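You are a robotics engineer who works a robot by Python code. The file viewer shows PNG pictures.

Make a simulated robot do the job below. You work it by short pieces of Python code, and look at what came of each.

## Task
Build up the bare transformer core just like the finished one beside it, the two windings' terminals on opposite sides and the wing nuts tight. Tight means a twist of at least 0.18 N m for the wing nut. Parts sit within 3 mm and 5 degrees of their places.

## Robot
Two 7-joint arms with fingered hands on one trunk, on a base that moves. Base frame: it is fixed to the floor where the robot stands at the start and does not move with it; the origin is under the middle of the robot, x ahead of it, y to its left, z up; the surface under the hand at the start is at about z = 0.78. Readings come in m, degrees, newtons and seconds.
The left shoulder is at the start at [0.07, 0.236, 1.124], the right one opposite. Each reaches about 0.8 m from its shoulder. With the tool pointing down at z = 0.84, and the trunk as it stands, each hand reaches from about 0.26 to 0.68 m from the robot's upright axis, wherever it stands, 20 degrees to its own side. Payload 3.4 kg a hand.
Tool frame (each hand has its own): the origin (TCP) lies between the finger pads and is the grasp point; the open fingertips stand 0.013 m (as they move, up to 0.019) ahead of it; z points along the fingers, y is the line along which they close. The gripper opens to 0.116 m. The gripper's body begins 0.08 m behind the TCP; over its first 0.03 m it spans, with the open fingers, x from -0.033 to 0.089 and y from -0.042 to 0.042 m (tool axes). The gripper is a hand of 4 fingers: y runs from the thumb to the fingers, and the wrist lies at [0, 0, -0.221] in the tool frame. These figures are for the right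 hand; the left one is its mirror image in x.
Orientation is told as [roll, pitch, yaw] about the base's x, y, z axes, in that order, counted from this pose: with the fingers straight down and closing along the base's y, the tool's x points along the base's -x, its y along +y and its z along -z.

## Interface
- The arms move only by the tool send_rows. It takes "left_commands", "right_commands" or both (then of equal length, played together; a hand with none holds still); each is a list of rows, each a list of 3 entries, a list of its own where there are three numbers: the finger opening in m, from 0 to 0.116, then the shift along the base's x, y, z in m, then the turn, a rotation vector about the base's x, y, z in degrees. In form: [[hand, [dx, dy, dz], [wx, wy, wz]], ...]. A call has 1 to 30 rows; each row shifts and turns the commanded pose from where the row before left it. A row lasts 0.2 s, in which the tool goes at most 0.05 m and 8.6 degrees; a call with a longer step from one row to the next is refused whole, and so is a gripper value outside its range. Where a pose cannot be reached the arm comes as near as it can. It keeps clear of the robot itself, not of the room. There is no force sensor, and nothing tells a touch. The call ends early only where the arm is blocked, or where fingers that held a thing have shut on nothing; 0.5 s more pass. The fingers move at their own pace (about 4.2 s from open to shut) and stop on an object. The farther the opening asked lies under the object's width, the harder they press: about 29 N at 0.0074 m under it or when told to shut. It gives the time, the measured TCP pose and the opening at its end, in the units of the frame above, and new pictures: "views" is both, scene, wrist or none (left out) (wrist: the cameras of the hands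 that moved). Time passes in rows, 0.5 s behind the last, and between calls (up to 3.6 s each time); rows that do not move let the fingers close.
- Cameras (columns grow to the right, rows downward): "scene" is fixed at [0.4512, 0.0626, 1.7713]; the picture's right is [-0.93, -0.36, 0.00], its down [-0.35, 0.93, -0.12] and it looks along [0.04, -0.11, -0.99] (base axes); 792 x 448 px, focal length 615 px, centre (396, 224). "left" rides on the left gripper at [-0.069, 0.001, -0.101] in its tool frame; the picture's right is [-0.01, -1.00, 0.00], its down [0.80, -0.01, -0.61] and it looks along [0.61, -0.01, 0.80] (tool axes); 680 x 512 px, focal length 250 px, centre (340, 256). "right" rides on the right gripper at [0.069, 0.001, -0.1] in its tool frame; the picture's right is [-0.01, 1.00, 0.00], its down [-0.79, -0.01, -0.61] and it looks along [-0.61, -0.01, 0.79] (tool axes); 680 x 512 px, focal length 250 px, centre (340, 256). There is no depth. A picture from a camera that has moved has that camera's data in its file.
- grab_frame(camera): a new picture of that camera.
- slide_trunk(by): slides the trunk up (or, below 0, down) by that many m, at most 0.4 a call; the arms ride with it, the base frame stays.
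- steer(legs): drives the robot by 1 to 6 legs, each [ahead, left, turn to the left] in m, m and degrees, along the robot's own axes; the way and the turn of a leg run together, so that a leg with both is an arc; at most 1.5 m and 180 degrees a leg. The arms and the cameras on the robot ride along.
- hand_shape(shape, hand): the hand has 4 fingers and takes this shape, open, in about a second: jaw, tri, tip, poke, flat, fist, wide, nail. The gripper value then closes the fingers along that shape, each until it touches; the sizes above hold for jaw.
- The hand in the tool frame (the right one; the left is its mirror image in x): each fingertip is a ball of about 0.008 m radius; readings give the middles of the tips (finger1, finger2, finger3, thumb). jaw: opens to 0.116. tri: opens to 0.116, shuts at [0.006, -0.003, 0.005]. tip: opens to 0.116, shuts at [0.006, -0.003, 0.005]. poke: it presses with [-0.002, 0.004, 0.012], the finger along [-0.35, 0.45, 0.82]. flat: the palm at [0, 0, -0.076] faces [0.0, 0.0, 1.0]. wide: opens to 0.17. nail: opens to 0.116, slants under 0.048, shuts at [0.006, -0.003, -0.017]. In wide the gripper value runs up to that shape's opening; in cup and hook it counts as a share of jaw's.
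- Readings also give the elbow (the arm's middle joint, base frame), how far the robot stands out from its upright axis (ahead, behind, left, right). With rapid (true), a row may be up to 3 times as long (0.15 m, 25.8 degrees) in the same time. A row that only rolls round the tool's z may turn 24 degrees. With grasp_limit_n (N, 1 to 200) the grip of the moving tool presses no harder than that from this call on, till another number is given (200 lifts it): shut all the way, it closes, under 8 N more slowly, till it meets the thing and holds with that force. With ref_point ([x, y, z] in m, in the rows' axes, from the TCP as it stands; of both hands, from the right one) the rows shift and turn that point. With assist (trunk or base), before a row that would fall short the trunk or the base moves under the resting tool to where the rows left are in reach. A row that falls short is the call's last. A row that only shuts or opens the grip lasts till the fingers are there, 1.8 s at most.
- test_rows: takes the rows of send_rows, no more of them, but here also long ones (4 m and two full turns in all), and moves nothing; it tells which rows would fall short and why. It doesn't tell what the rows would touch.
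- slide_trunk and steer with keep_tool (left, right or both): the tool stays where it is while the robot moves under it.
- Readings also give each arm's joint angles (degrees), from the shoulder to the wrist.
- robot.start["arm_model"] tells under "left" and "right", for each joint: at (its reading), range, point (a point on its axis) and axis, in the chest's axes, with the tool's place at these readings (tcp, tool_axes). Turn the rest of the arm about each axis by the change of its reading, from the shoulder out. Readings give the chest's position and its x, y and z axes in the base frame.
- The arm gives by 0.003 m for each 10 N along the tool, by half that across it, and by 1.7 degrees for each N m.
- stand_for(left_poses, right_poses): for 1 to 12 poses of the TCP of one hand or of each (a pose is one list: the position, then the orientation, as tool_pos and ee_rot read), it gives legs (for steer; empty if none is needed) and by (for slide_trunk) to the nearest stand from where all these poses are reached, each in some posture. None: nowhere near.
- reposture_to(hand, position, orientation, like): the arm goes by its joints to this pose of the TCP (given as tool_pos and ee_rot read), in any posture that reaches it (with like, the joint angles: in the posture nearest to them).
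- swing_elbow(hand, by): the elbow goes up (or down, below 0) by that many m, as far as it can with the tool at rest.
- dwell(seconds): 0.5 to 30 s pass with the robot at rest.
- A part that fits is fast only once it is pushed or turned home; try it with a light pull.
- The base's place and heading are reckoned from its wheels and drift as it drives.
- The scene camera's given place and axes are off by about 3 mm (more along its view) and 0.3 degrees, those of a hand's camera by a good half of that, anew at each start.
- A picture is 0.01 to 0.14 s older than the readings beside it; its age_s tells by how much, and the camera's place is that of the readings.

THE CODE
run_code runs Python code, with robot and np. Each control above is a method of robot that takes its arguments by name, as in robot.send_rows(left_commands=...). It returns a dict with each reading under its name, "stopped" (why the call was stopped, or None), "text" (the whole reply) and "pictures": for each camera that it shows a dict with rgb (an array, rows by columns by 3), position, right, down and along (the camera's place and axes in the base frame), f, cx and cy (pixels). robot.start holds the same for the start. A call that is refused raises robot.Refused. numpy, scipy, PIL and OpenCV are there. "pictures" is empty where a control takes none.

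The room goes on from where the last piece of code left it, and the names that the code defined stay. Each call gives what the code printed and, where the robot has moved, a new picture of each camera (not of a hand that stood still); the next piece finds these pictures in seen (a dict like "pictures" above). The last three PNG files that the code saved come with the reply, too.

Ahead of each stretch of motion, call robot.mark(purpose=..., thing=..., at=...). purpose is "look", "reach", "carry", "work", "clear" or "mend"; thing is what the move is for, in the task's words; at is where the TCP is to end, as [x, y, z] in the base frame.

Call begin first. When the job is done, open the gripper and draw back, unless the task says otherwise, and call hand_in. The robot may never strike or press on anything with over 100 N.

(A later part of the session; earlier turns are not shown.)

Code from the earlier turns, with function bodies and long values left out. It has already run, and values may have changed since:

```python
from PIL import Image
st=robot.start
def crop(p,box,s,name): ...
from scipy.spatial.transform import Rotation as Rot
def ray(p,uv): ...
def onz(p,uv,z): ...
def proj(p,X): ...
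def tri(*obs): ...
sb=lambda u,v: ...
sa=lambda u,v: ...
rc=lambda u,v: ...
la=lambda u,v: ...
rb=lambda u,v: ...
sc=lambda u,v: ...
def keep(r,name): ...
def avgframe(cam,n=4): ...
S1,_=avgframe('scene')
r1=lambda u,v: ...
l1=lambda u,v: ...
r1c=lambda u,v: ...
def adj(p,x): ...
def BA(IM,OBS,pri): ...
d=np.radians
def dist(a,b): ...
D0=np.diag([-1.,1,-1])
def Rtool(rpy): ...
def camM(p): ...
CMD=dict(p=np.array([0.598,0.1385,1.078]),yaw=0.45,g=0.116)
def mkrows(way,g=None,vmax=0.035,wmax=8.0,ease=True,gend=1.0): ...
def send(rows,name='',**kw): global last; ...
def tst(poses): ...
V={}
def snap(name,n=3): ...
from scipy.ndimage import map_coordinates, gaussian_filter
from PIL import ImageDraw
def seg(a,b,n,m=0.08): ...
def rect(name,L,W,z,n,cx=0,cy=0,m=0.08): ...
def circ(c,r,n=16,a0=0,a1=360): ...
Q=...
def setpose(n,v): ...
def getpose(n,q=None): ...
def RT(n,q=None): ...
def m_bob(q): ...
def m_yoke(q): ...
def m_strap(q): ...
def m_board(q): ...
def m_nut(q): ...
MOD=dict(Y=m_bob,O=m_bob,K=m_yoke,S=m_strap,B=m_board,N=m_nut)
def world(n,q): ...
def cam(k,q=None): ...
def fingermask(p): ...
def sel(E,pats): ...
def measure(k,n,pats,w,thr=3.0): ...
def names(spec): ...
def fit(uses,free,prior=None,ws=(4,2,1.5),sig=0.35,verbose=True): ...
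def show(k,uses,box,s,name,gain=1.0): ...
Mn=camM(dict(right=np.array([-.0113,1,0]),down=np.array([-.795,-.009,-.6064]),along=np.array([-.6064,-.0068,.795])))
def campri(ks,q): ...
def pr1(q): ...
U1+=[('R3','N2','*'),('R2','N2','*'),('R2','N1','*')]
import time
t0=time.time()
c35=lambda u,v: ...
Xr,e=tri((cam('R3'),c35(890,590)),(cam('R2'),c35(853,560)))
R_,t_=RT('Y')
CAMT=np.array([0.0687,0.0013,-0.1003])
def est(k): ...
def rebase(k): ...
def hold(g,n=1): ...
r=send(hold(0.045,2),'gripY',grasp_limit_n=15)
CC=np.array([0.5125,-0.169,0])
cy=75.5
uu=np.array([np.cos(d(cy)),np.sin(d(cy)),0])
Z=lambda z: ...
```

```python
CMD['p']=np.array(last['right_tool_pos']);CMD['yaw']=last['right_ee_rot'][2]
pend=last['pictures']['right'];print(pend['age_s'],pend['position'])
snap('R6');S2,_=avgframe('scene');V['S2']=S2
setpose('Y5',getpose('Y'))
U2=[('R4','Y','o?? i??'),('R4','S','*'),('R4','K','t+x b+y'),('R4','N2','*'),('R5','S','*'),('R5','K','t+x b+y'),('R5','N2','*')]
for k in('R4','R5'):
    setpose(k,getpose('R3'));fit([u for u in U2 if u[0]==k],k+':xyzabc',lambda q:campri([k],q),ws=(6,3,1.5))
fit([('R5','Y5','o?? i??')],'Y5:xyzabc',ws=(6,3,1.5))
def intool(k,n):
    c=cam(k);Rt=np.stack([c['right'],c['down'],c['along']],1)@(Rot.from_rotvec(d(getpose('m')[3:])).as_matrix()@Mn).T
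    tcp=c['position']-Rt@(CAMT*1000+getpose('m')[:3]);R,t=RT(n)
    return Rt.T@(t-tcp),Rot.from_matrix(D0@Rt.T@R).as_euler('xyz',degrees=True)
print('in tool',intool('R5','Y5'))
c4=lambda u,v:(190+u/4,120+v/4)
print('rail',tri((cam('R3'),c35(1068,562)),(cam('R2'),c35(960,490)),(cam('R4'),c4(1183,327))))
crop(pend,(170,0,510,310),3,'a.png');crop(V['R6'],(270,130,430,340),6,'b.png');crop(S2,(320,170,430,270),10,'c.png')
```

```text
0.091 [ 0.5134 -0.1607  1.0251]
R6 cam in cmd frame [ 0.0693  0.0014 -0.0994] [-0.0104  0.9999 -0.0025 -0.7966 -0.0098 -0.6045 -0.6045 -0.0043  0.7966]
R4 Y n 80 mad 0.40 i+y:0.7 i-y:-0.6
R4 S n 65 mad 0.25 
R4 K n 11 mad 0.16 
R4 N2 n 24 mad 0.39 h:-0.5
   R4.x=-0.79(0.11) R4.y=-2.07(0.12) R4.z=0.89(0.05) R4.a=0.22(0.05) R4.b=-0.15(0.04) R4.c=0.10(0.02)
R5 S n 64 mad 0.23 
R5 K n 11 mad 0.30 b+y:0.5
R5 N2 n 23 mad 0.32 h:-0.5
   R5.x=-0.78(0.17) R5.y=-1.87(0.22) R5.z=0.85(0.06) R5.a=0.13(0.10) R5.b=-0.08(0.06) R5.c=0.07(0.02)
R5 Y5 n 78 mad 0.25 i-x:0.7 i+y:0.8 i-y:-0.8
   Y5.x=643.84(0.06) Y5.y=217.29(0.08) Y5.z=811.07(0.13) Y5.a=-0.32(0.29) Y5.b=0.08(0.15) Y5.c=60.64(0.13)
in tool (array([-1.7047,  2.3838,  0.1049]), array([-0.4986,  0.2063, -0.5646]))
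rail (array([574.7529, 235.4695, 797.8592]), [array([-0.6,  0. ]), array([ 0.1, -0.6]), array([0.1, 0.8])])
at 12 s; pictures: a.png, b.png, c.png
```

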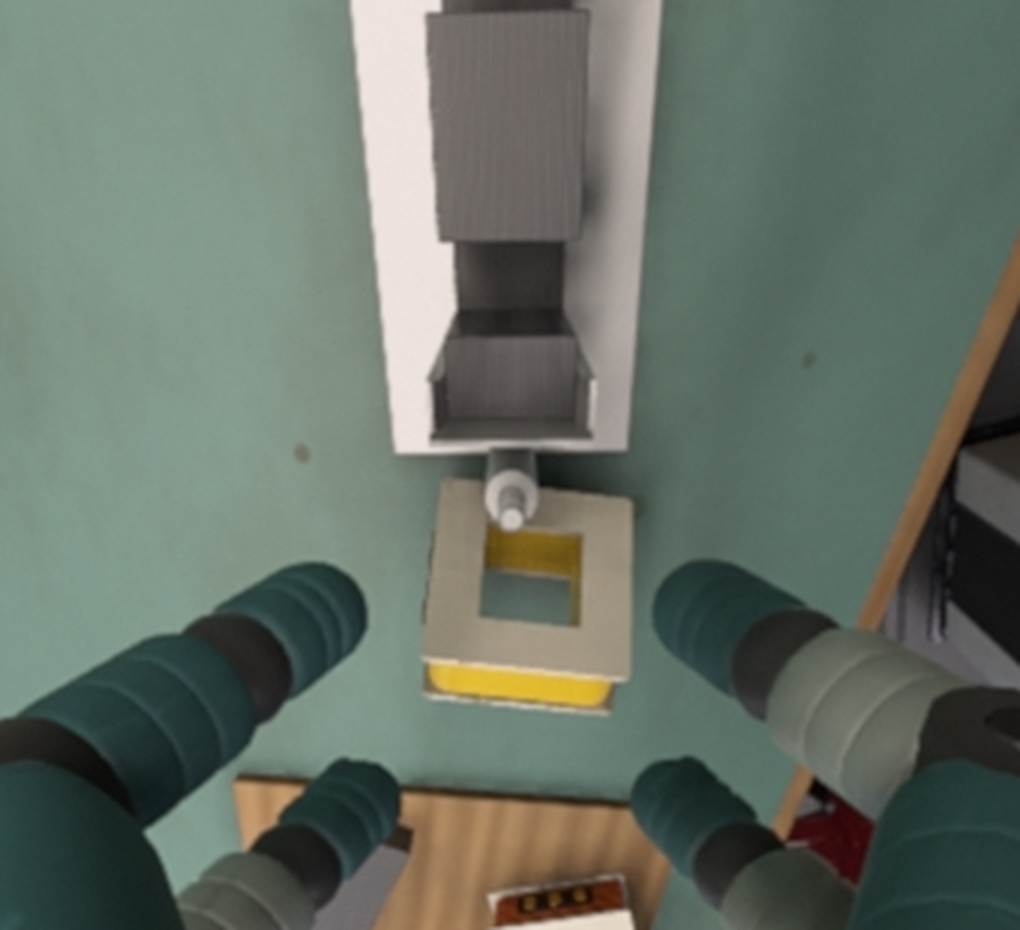

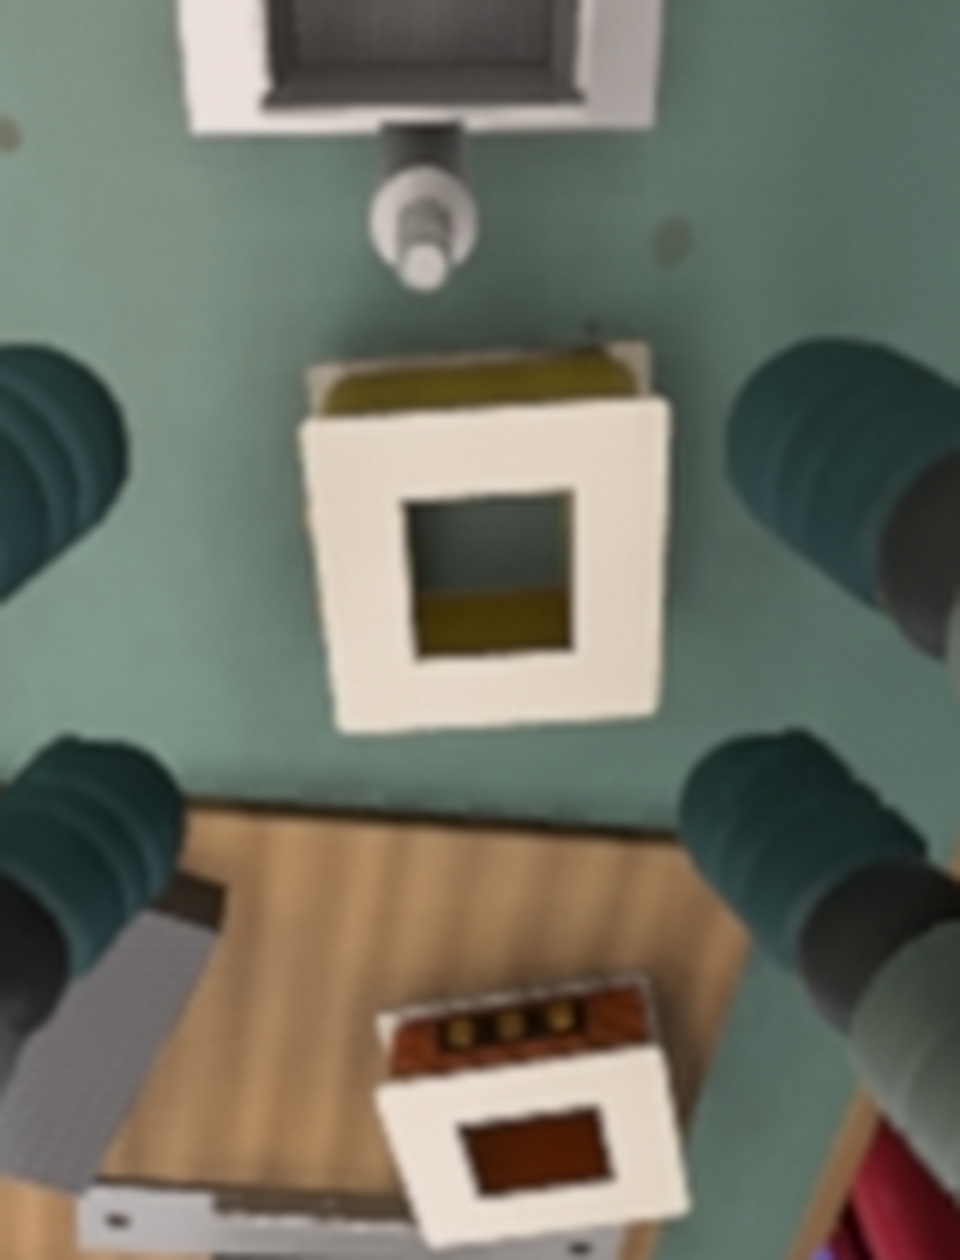

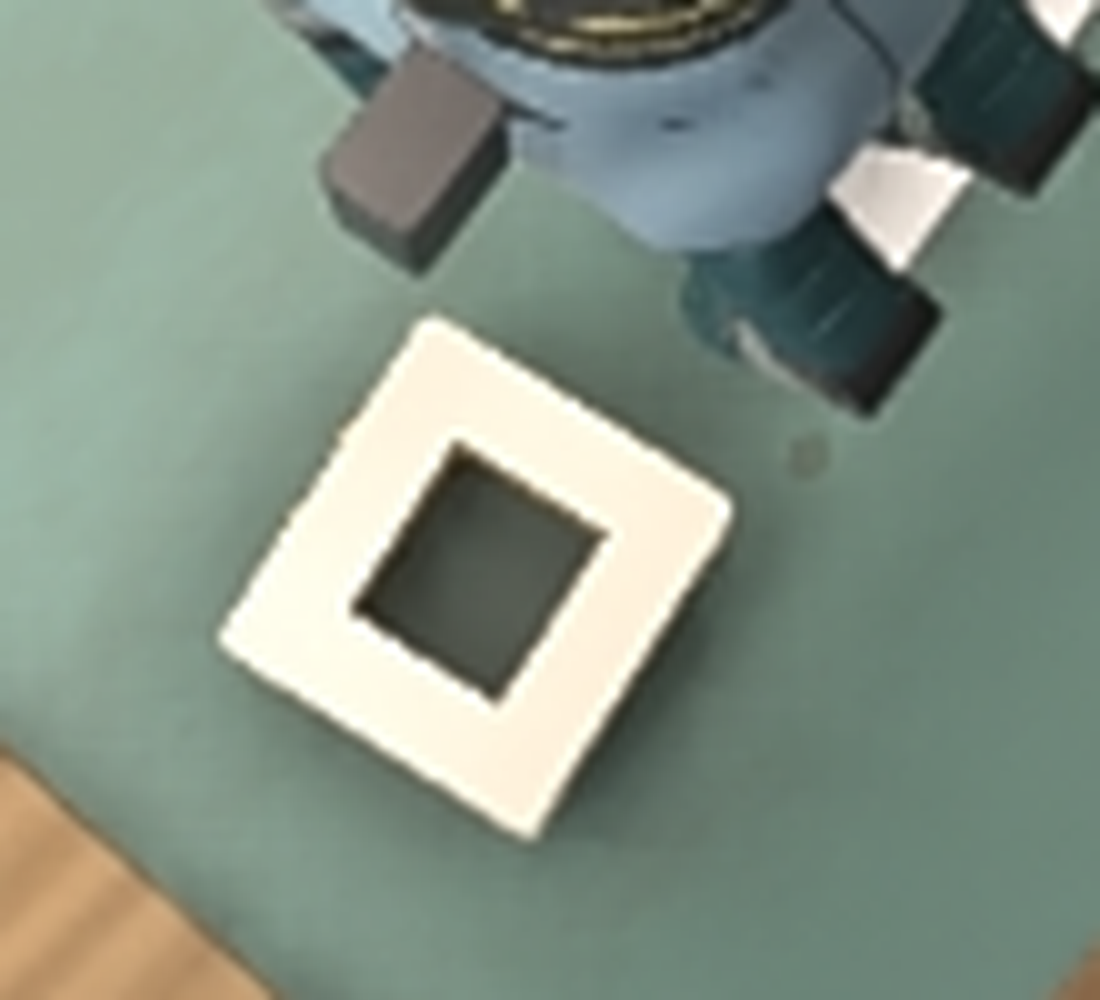

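```python
import inspect
GAM=[2.2]
def measure(k,n,pats,w,thr=2.5):
    c=cam(k);E=world(n,Q);G=GAM[0];im=(V[k]['rgb'].astype(float)/255)**G;H,W=im.shape[:2];fm=fingermask(V[k]);out=[]
    s=np.arange(-w-1.5,w+1.51,0.125)
    for e in sel(E,pats):
        Pw,T=E[e];uv=proj(c,Pw);t=proj(c,Pw+T*.05)-uv;t/=np.linalg.norm(t,axis=1)[:,None];nn=np.stack([-t[:,1],t[:,0]],1)
        idx=[];U=[];N=[]
        for i in range(len(uv)):
            if (Pw[i]-c['position'])@c['along']<10 or not(3<uv[i,0]<W-3 and 3<uv[i,1]<H-3) or fm[int(uv[i,1]),int(uv[i,0])]: continue
            g=uv[i]+s[:,None,None]*nn[i]+np.array([-1,-.5,0,.5,1])[None,:,None]*t[i]-0.5
            pr=np.stack([map_coordinates(im[...,ch],[g[...,1],g[...,0]],order=1,mode='nearest').mean(1) for ch in range(3)],1)
            gl=np.linalg.norm(gaussian_filter(pr,(3,0),order=(1,0),mode='nearest'),axis=1)
            gr=np.linalg.norm(gaussian_filter(255*pr**(1/G),(3,0),order=(1,0),mode='nearest'),axis=1)*8/1.73
            sc_=gr*np.exp(-0.5*(s/(1.2*w))**2)
            loc=np.where((gl[1:-1]>gl[:-2])&(gl[1:-1]>=gl[2:])&(np.abs(s[1:-1])<=w))[0]+1
            if not len(loc): continue
            j=loc[np.argmax(sc_[loc])]
            if gr[j]<thr: continue
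            a,b=max(0,j-10),min(len(s),j+11);ww=np.maximum(gl[a:b]-0.6*gl[j],0)
            idx.append(i);U.append(uv[i]+nn[i]*(ww@s[a:b]/ww.sum()));N.append(nn[i])
        if idx: out.append((k,n,e,np.array(idx),np.array(U),np.array(N)))
    return out
Q.update(cl=32.,cw=28.,cL=96.,cH=48.,pL=144.,pW=71.,pz=-64.,tz=28.,tr=2.2,hz=16.,hr=5.5,gz=8.,gx=50.,gy=16.)
setpose('C',[512.5,-169,848,0,0,75.5])
def m_core(q):
    E={**rect('c',q['cl'],q['cw'],0,10),**rect('p',q['pL'],q['pW'],q['pz'],20,m=.03)}
    ol=q['cl']/2
    for s,sn in((1,'A'),(-1,'B')):
        E.update(rect('l'+sn,ol,q['cw'],0,7,cx=s*(q['cL']-ol)/2,m=.15))
        E.update(rect('w'+sn,(q['cL']-2*q['cl'])/2,q['cw'],-q['cH'],6,cx=s*q['cL']/4,m=.15))
        E['t'+sn]=circ([s*q['sD']/2,0,q['tz']],q['tr'],12)
        E['h'+sn+'+']=circ([s*q['sD']/2,0,q['hz']],q['hr'],10,50,175);E['h'+sn+'-']=circ([s*q['sD']/2,0,q['hz']],q['hr'],10,185,310)
    return E
MOD['C']=m_core
setpose('R6',getpose('R5'))
c6=lambda u,v:(270+u/6,130+v/6)
pp=[onz(cam('R6'),c6(*uv),804.) for uv in[(300,422),(670,398),(660,714),(337,735)]];print(pp)
v=pp[3]+pp[2]-pp[0]-pp[1];setpose('Y6',np.r_[np.mean(pp,0),0,0,np.degrees(np.arctan2(v[1],v[0]))])
U3=[('R6','C','c?? p?y p+x lA-x wA?y wA+x tA hA?'),('R6','Y6','o?? i??'),('R6','O','o?? i??'),('R6','B','t-y t+y t-x')]
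fit(U3[:2],'C:xyzc Y6:xyzc pL pW tz hz',ws=(6,3,2))
setpose('S2',getpose('S0'))
U4=[('S0','C','c?? p?y p+x'),('R1','C','c?? p+y p+x tA hA?'),('R0','C','c+x c-x c-y p+y'),('R0','B','t-x'),('R0','O','o-y o+x'),('R0','K','t-x t-y'),('S2','Y6','o?? i??'),('S2','O','o?? i??'),('S2','B','*'),('S2','K','t*')]
UA=U1+U2+U3+U4
def pr2(q): return np.r_[campri(['R1','R2','R3','R4','R5','R6'],q),getpose('L1',q)/[2,2,2,.22,.22,.22],getpose('S0',q)/[5,5,5,.3,.3,.5],getpose('R0',q)/[4,4,2,.25,.25,.5],(getpose('S0',q)-getpose('S2',q))/.01]
FA='m:xyzabc R1:xyzabc R2:xyzabc R3:xyzabc R4:xyzabc R5:xyzabc R6:xyzabc R0:xyzabc L1:xyzabc S0:xyzabc S2:xyzabc Y:xyzc Y6:xyzc O:xyzc K:xyzc S:xyzc B:xyzc C:xyzc N1:xy N2:xyz bL bW bl bw kL kW kH sL sW sD sr dL dW nr nR cl cw cL cH pL pW pz tz tr hz hr'
t0=time.time();fit(UA,FA,pr2,ws=(2,1.5,1.5));print(time.time()-t0)
show('R6',U3,(240,0,440,340),4.5,'a.png')
```

```text
[array([557.741 , -69.1592, 804.    ]), array([500.2748, -57.6906, 804.    ]), array([512.1541,   2.6033, 804.    ]), array([570.3337,  -8.3649, 804.    ])]
R6 C n 145 mad 0.18 c+x:0.8
R6 Y6 n 80 mad 0.20 i+y:0.5 i-y:-0.5
   C.x=510.76(0.04) C.y=-170.86(0.04) C.z=847.30(0.29) C.c=75.47(0.06)
   Y6.x=535.47(0.08) Y6.y=-31.74(0.25) Y6.z=801.61(0.43) Y6.c=78.71(0.20)
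   pL=143.00(0.25)
   pW=70.92(0.14)
   tz=29.90(0.43)
   hz=16.20(0.44)
R1 Y n 80 mad 0.05 
R1 O n 80 mad 0.12 
R1 K n 40 mad 0.14 
R1 S n 42 mad 0.07 
R1 B n 93 mad 0.15 
R2 Y n 80 mad 0.04 
R2 O n 53 mad 0.08 
R2 K n 40 mad 0.14 
R2 S n 66 mad 0.08 
R2 B n 64 mad 0.12 
R3 Y n 80 mad 0.14 
R3 K n 11 mad 0.30 
R3 S n 66 mad 0.08 
R3 B n 25 mad 0.09 
L1 Y n 80 mad 0.14 
L1 O n 80 mad 0.13 
L1 K n 40 mad 0.07 
L1 B n 40 mad 0.10 
S0 Y n 80 mad 0.16 
S0 O n 80 mad 0.11 
S0 K n 40 mad 0.06 
S0 S n 42 mad 0.20 
S0 B n 96 mad 0.14 
R3 N2 n 24 mad 0.04 
R2 N2 n 24 mad 0.21 
R2 N1 n 24 mad 0.11 
R4 Y n 80 mad 0.15 
R4 S n 65 mad 0.06 
R4 K n 11 mad 0.13 
R4 N2 n 24 mad 0.11 
R5 S n 65 mad 0.06 
R5 K n 11 mad 0.14 
R5 N2 n 23 mad 0.10 
R6 C n 144 mad 0.15 
R6 Y6 n 80 mad 0.17 
R6 O n 80 mad 0.08 
R6 B n 57 mad 0.26 
S0 C n 100 mad 0.09 
R1 C n 105 mad 0.14 
R0 C n 50 mad 0.10 
R0 B n 24 mad 0.05 
R0 O n 24 mad 0.06 
R0 K n 20 mad 0.15 
S2 Y6 n 80 mad 0.10 
S2 O n 80 mad 0.09 
S2 B n 96 mad 0.11 
S2 K n 40 mad 0.10 
   m.x=1.52(0.61) m.y=-1.18(0.59) m.z=0.43(1.09) m.a=-0.11(0.06) m.b=0.00(0.07) m.c=-0.04(0.09)
   R1.x=-1.94(0.65) R1.y=-1.30(0.63) R1.z=-0.12(1.08) R1.a=0.16(0.07) R1.b=0.08(0.06) R1.c=0.06(0.09)
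   R2.x=0.02(0.65) R2.y=-1.60(0.62) R2.z=-0.45(1.08) R2.a=0.14(0.06) R2.b=-0.00(0.07) R2.c=0.08(0.09)
   R3.x=0.47(0.62) R3.y=-1.71(0.60) R3.z=-1.15(1.10) R3.a=-0.01(0.07) R3.b=0.20(0.07) R3.c=-0.10(0.09)
   R4.x=-0.18(0.60) R4.y=-2.34(0.59) R4.z=-0.44(1.11) R4.a=0.11(0.08) R4.b=0.05(0.07) R4.c=0.02(0.09)
   R5.x=-0.14(0.61) R5.y=-2.21(0.62) R5.z=-0.50(1.11) R5.a=0.04(0.11) R5.b=0.13(0.08) R5.c=0.00(0.09)
   R6.x=1.08(0.74) R6.y=-1.33(0.76) R6.z=0.06(1.10) R6.a=0.05(0.06) R6.b=0.05(0.04) R6.c=0.18(0.09)
   R0.x=0.38(1.25) R0.y=0.21(1.47) R0.z=-0.68(1.18) R0.a=0.09(0.16) R0.b=0.00(0.14) R0.c=0.27(0.11)
   L1.x=2.38(0.95) L1.y=0.31(0.82) L1.z=1.66(1.18) L1.a=0.06(0.08) L1.b=0.06(0.08) L1.c=-0.20(0.09)
   S0.x=2.14(1.52) S0.y=-0.95(1.81) S0.z=1.56(1.46) S0.a=-0.38(0.10) S0.b=-0.03(0.09) S0.c=0.40(0.09)
   S2.x=2.14(1.52) S2.y=-0.95(1.81) S2.z=1.56(1.46) S2.a=-0.37(0.10) S2.b=-0.04(0.09) S2.c=0.40(0.09)
   Y.x=645.92(0.60) Y.y=215.21(0.59) Y.z=809.70(1.16) Y.c=61.06(0.11)
   Y6.x=536.35(0.66) Y6.y=-32.68(0.68) Y6.z=802.56(1.19) Y6.c=78.88(0.19)
   O.x=560.37(0.60) O.y=111.37(0.61) O.z=809.68(1.17) O.c=-2.82(0.12)
   K.x=650.76(0.60) K.y=63.25(0.60) K.z=801.84(1.19) K.c=50.14(0.12)
   S.x=618.15(0.59) S.y=155.71(0.59) S.z=790.17(1.18) S.c=-21.09(0.09)
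   B.x=625.81(0.60) B.y=137.84(0.60) B.z=785.53(1.20) B.c=69.49(0.09)
   C.x=512.09(0.76) C.y=-170.71(0.77) C.z=846.49(1.16) C.c=75.44(0.10)
   N1.x=587.00(0.64) N1.y=255.23(0.78)
   N2.x=711.51(0.66) N2.y=163.77(0.59) N2.z=795.50(1.21)
   bL=62.53(0.10)
   bW=58.52(0.10)
   bl=32.89(0.07)
   bw=28.92(0.07)
   kL=96.00(0.16)
   kW=27.86(0.10)
   kH=15.53(0.26)
   sL=140.49(0.25)
   sW=26.19(0.05)
   sD=120.29(0.21)
   sr=3.45(0.02)
   dL=238.73(0.37)
   dW=188.50(0.29)
   nr=3.14(0.03)
   nR=5.73(0.04)
   cl=31.74(0.09)
   cw=27.99(0.09)
   cL=96.28(0.25)
   cH=48.98(1.04)
   pL=143.61(0.27)
   pW=71.13(0.14)
   pz=-64.82(0.22)
   tz=29.88(0.23)
   tr=2.02(0.05)
   hz=16.74(0.24)
   hr=5.58(0.05)
22.639758348464966
at 12 s; pictures: a.png
```

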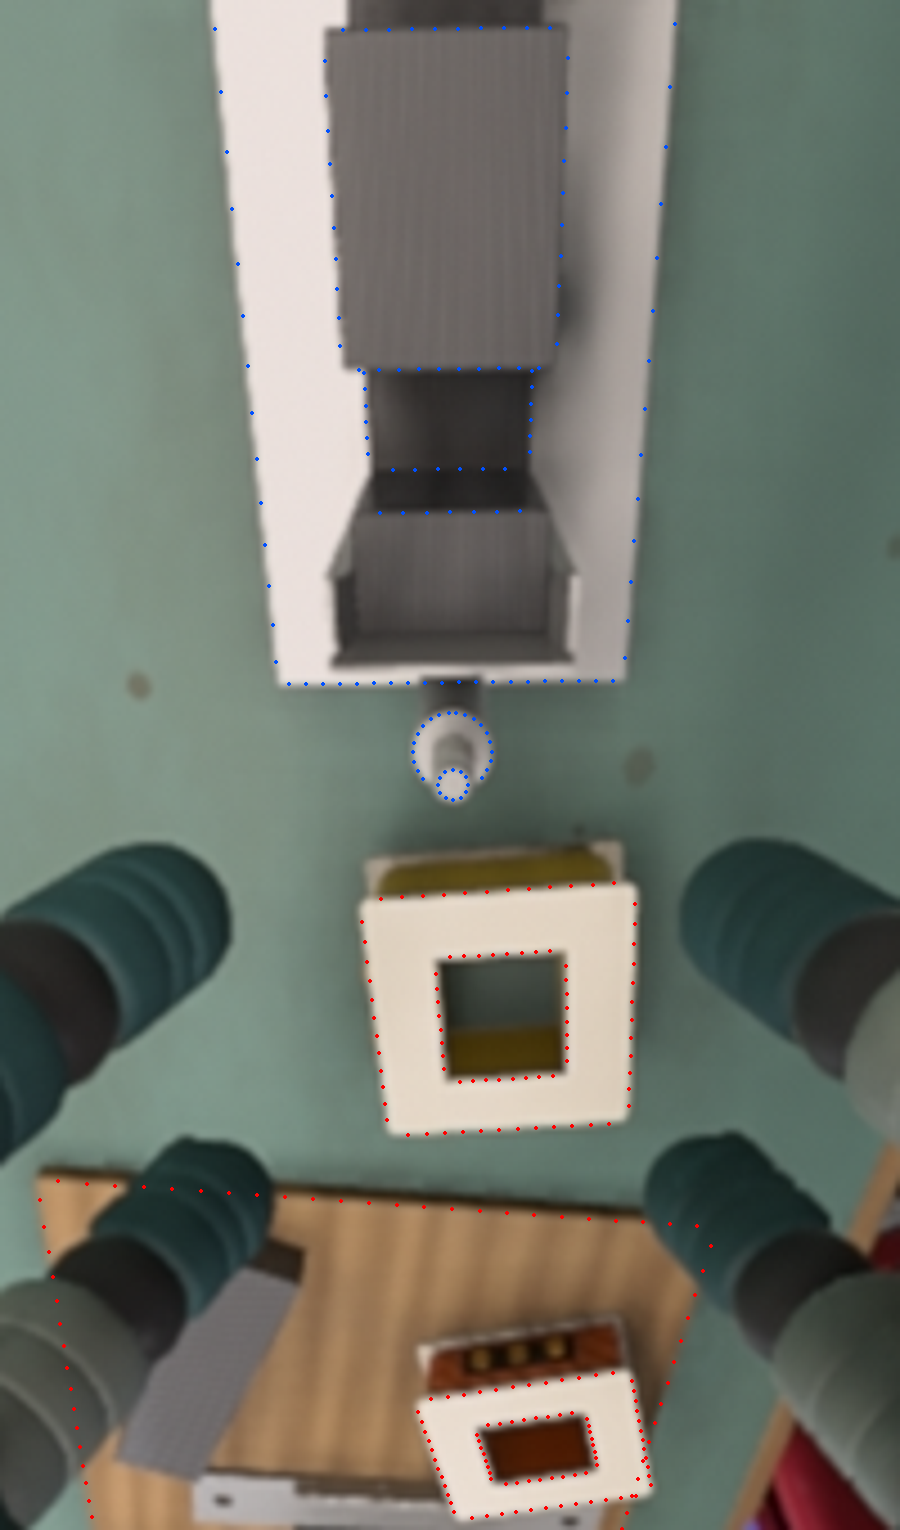

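```python
V['S1']=S1;setpose('S1',getpose('S0'))
ims=[]
for sk,rk in(('S0','R0'),('S1','R1')):
    c=cam(sk);h=cam(rk);u0=proj(c,h['position']);box=(int(u0[0])-50,int(u0[1])-35,int(u0[0])+30,int(u0[1])+35);s=9
    im=Image.fromarray(V[sk]['rgb']).crop(box);im=Image.fromarray((255*(np.array(im)/255.)**.6).astype(np.uint8)).resize((80*s,70*s),Image.BICUBIC);dr=ImageDraw.Draw(im)
    for a in(-15,15):
        for b in(-11.5,11.5):
            for dd_,col in((0,'red'),(-18,'yellow')):
                u,v=(proj(c,h['position']+a*h['right']+b*h['down']+dd_*h['along'])-box[:2])*s;dr.ellipse([u-3,v-3,u+3,v+3],fill=col);dr.text((u+4,v),str(b),fill=col)
    u,v=(u0-box[:2])*s;dr.ellipse([u-3,v-3,u+3,v+3],fill='cyan');ims.append(np.array(im))
Image.fromarray(np.hstack(ims)).save('a.png')
print(np.array(st['right_tool_pos']))
crop(robot.grab_frame(camera='left')['pictures']['left'],(480,150,680,400),4,'b.png')
```

```text
[ 0.3955 -0.1128  1.0781]
at 12 s; pictures: a.png, b.png
```

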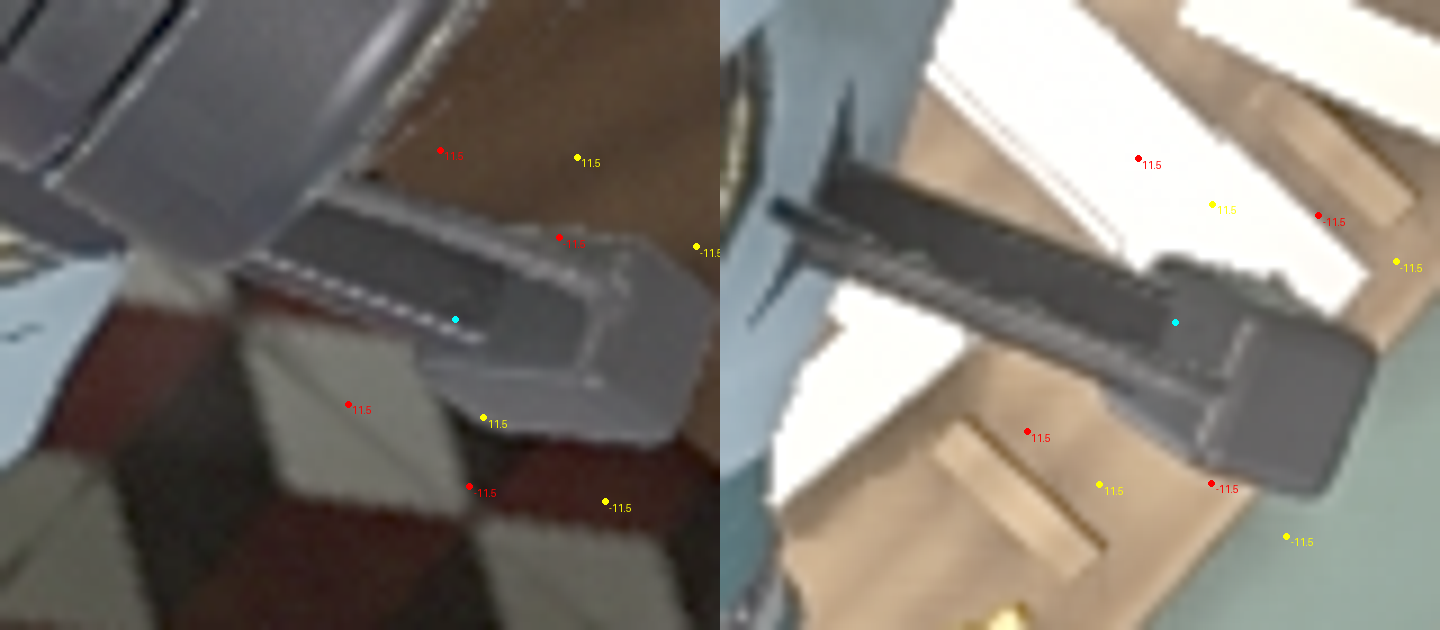

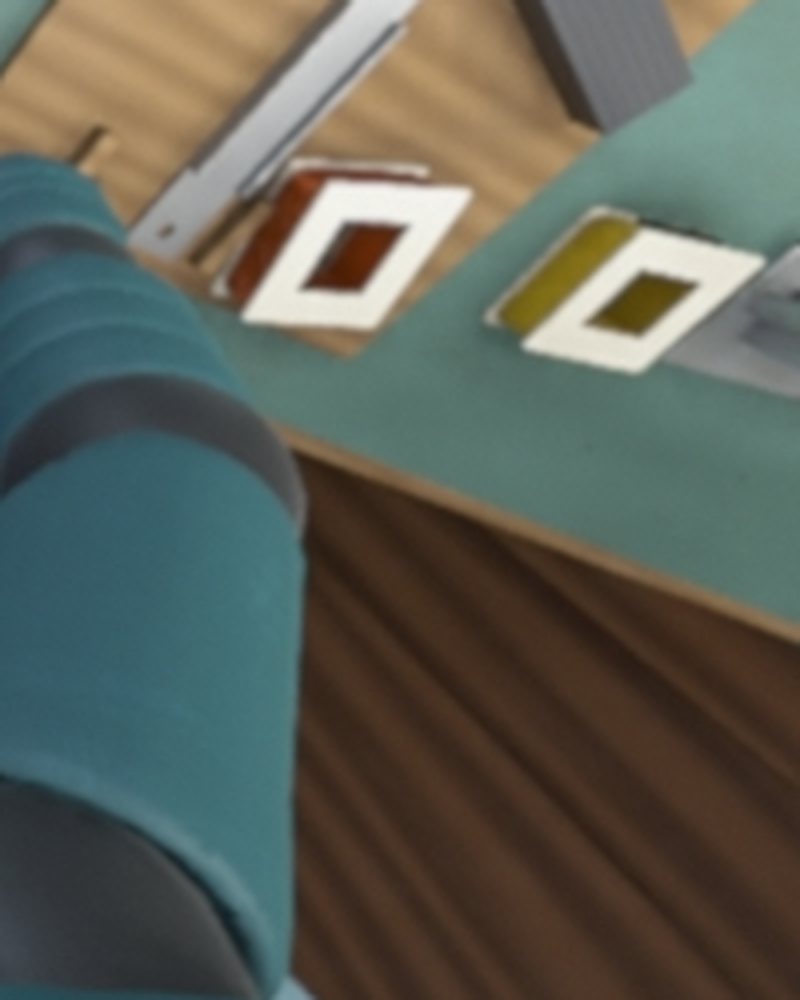

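```python
robot.mark(purpose='mend',thing='yellow winding',at=[0.5364,-0.0327,0.7945])
send(mkrows([([0.5368,-0.0328,0.865],78.9),([0.5368,-0.0328,0.7945],78.9)],g=0.074,vmax=0.025),'downY2',grasp_limit_n=200);snap('R7')
print(last['right_fingertips'])
r=send(hold(0.040,2),'gripY2');snap('R8');print(r['right_fingertips'])
crop(V['R7'],(190,120,490,345),4,'a.png');crop(V['R8'],(190,120,490,345),4,'b.png')
```

```text
downY2 n 8 stopped None cmd [ 0.5368 -0.0328  0.7945] 78.9 | meas [0.5378, -0.0323, 0.7952] [0.1, 0.2, 78.8] open 0.0725 j [72.3, 81.1, -94.9, 132.3, 72.4, -75.7, -114.8] t 14.1
R7 cam in cmd frame [ 0.0678 -0.0002 -0.0997] [-0.0112  0.9999 -0.001  -0.7966 -0.0095 -0.6044 -0.6044 -0.006   0.7967]
[[0.0188, 0.0453, 0.0054], [-0.0188, 0.0456, 0.0049], [-0.0189, -0.045, 0.0034], [0.0201, -0.0451, 0.0038]]
gripY2 n 2 stopped None cmd [ 0.5368 -0.0328  0.7945] 78.9 | meas [0.5383, -0.032, 0.7957] [0.1, 0.2, 78.8] open 0.0515 j [72.4, 81.0, -94.8, 132.2, 72.5, -75.8, -114.8] t 16.0
R8 cam in cmd frame [ 0.0688 -0.0012 -0.1006] [-0.0097  0.9999 -0.0031 -0.797  -0.0096 -0.6039 -0.6039 -0.0034  0.797 ]
[[0.0189, 0.0346, 0.0056], [-0.0191, 0.0351, 0.0047], [-0.0187, -0.0329, 0.0044], [0.0186, -0.0334, 0.0036]]
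at 16 s; pictures: scene, right, a.png, b.png
```

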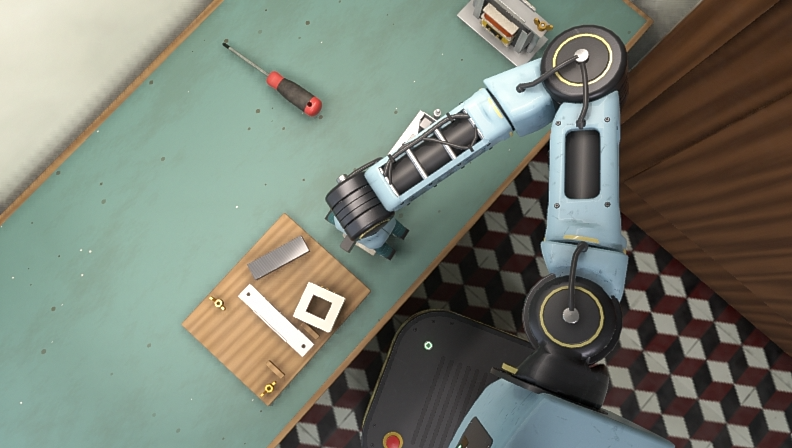

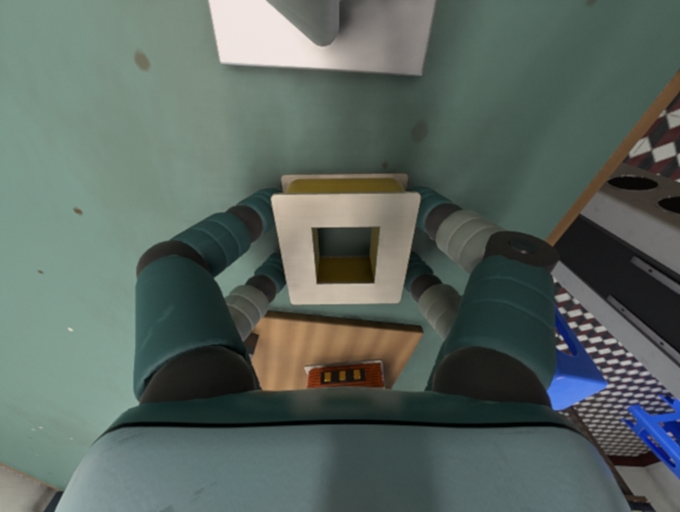

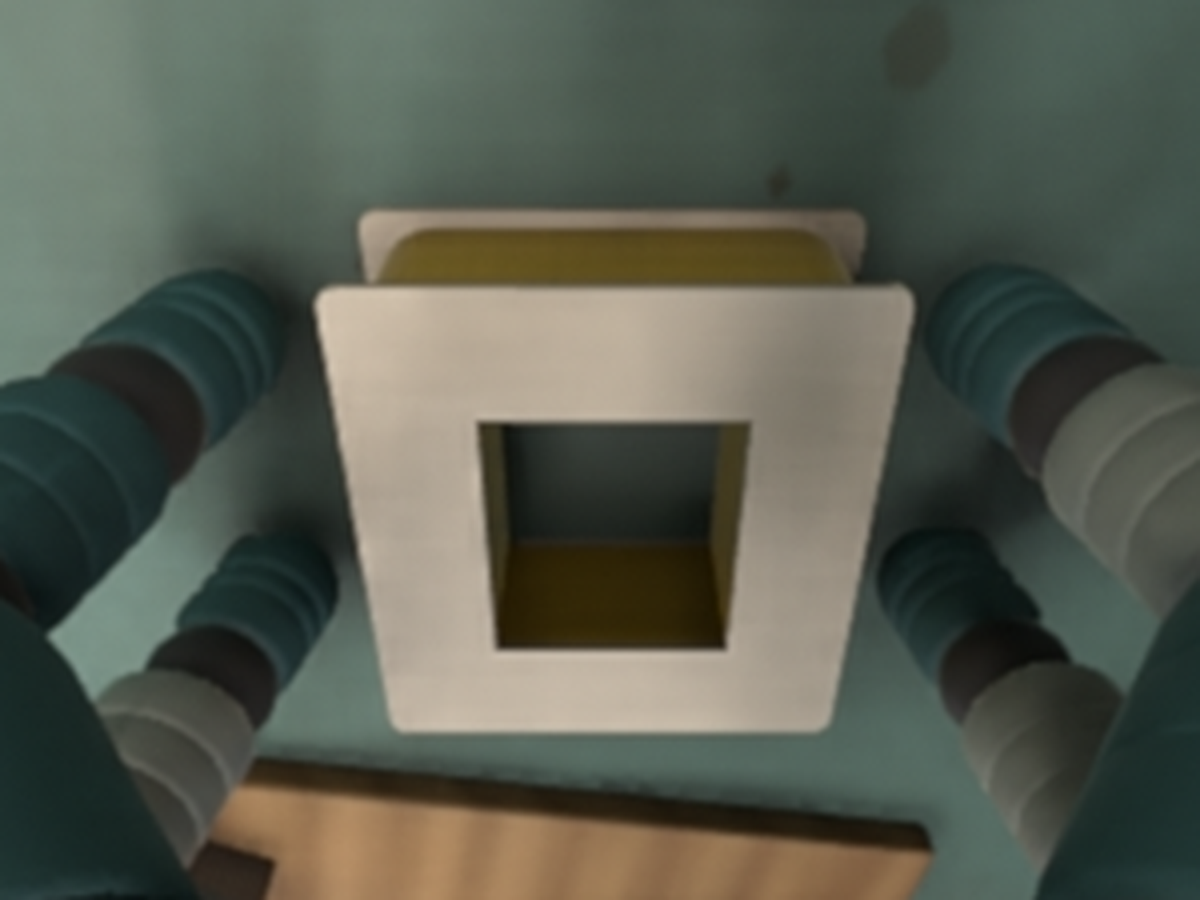

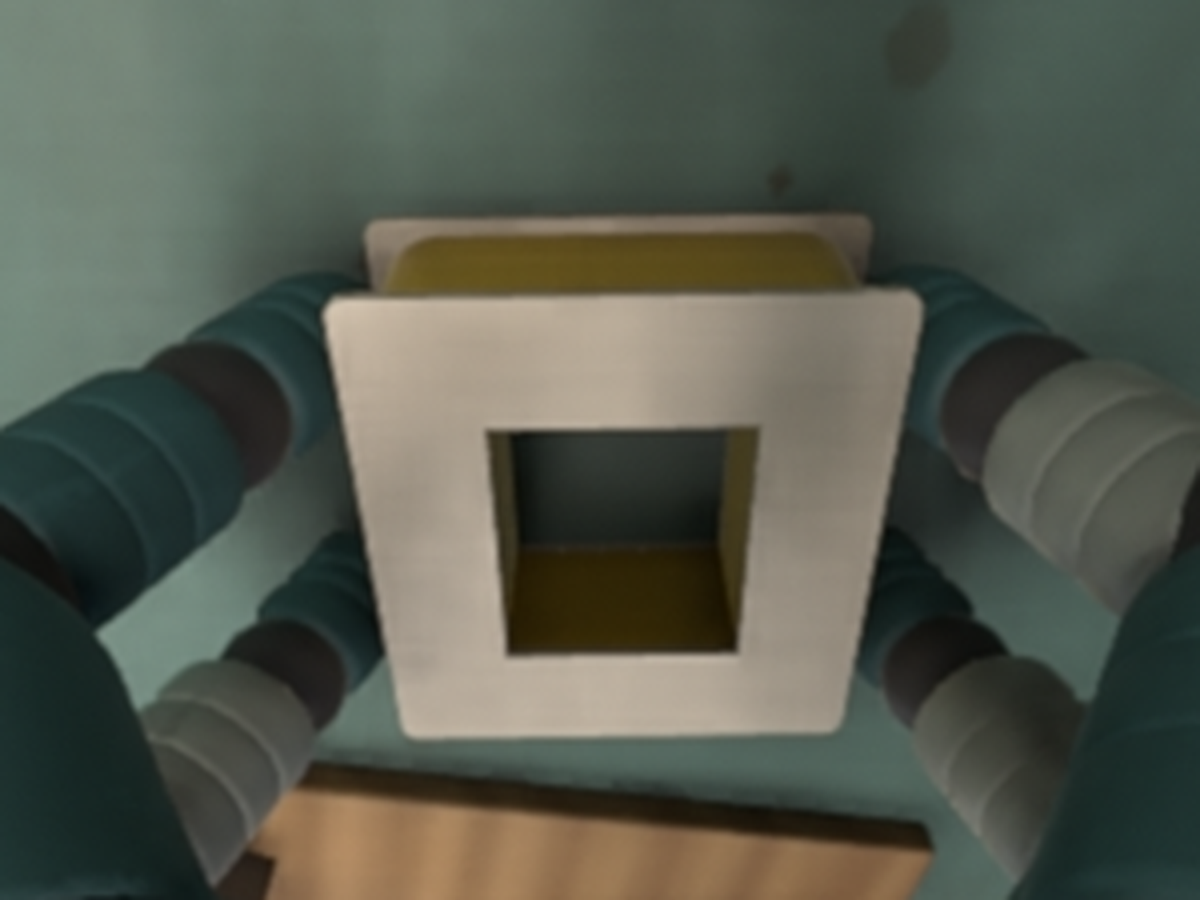

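```python
def toolpose(k):
    c=cam(k);Rt=np.stack([c['right'],c['down'],c['along']],1)@(Rot.from_rotvec(d(getpose('m')[3:])).as_matrix()@Mn).T
    return Rt,c['position']-Rt@(CAMT*1000+getpose('m')[:3])
def initcam(k):
    Rt=camM(V[k])@Mn.T;m=getpose('m');setpose(k,np.r_[Rt@m[:3],Rt@m[3:]])
def carry(n0,k0,n1,k1):
    R0_,t0_=toolpose(k0);R1_,t1_=toolpose(k1);R,t=RT(n0);A=R1_@R0_.T
    setpose(n1,np.r_[t1_+A@(t-t0_),Rot.from_matrix(A@R).as_euler('xyz',degrees=True)])
def track(n0,k0,n1,k1,pats='o?? i??',ws=(5,2,1.5),verbose=False):
    if k1+'.x' not in Q: initcam(k1)
    carry(n0,k0,n1,k1);fit([(k1,n1,pats)],n1+':xyzabc',ws=ws,verbose=verbose);print(n1,'in tool',*intool(k1,n1))
initcam('R7');initcam('R8');track('Y6','R7','Y8','R8')
send(mkrows([([0.5368,-0.0328,0.815],78.9)],vmax=0.01),'liftY');snap('R9',1);track('Y8','R8','Y9','R9')
snap('R9b',2);track('Y9','R9','Y9b','R9b',verbose=True)
```

```text
Y8 in tool [-0.7378  2.1655 -8.39  ] [-0.3321 -0.0111 -0.0042]
liftY n 4 stopped None cmd [ 0.5368 -0.0328  0.815 ] 78.9 | meas [0.5361, -0.0321, 0.8155] [0.0, 0.2, 78.9] open 0.0515 j [74.1, 82.2, -92.6, 134.1, 75.3, -78.6, -114.9] t 17.1
R9 cam in cmd frame [ 0.0665  0.0008 -0.1002] [-0.0099  0.9999 -0.0022 -0.7968 -0.0092 -0.6042 -0.6042 -0.0042  0.7968]
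Y9 in tool [-0.7355  2.1687 -8.3783] [-0.3268 -0.0062  0.0094]
R9b cam in cmd frame [ 0.0665  0.0008 -0.1002] [-0.0099  0.9999 -0.0022 -0.7968 -0.0092 -0.6042 -0.6042 -0.0042  0.7968]
R9b Y9b n 79 mad 0.15 
   Y9b.x=535.37(0.04) Y9b.y=-29.79(0.07) Y9b.z=823.08(0.10) Y9b.a=-0.17(0.23) Y9b.b=0.16(0.12) Y9b.c=78.99(0.11)
Y9b in tool [-0.7411  2.165  -8.3741] [-0.3004 -0.003   0.0111]
at 17 s; pictures: scene, right
```

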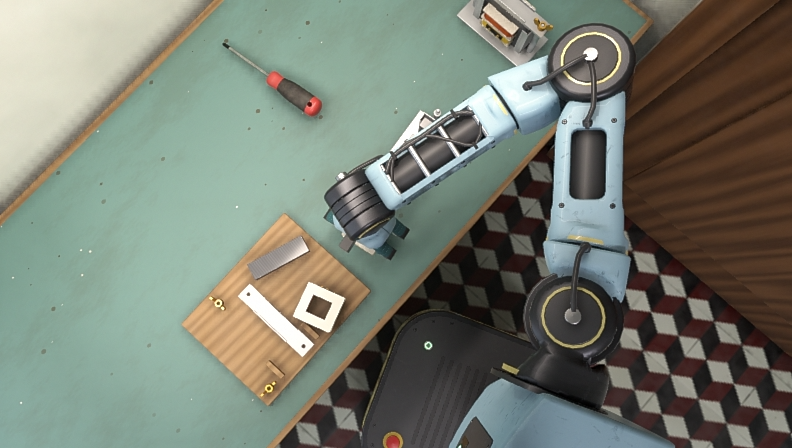

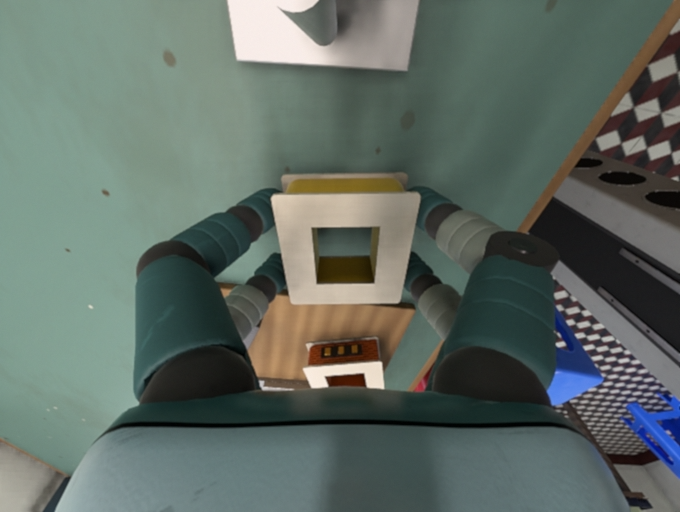

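```python
def tcp_for(target_mm,yaw,off):
    return (np.array(target_mm,float)-Rtool([0,0,yaw])@np.array(off))/1000
Cc=getpose('C');off,eo=intool('R9b','Y9b')
T=tcp_for([Cc[0],Cc[1],Cc[2]+24+8],Cc[5]-eo[2],off);print(T)
robot.mark(purpose='carry',thing='yellow winding',at=[T[0],T[1],0.813])
send(mkrows([([0.5368,-0.0328,0.908],77.5),([T[0],T[1],0.908],Cc[5]),(T,Cc[5])],vmax=0.025),'carryY2');snap('R10')
track('Y9b','R9b','Y10','R10')
U=[('R10','C','p?y p-x tB hB? lB+x lB?y c-x'),('R10','Y10','o?? i??')]
show('R10',U,(190,0,490,330),4,'a.png')
```

```text
[ 0.514  -0.172   0.8701]
carryY2 n 11 stopped None cmd [ 0.514  -0.172   0.8701] 75.44 | meas [0.5131, -0.1731, 0.8697] [0.3, 0.1, 75.6] open 0.0516 j [82.4, 107.3, -90.1, 128.3, 87.2, -83.0, -144.1] t 19.8
R10 cam in cmd frame [ 0.07    0.0011 -0.0989] [-0.0065  1.     -0.0053 -0.7955 -0.0084 -0.6059 -0.6059  0.0003  0.7955]
Y10 in tool [-0.7836  2.1613 -8.3714] [-0.3476 -0.0372  0.0081]
at 20 s; pictures: scene, right, a.png
```

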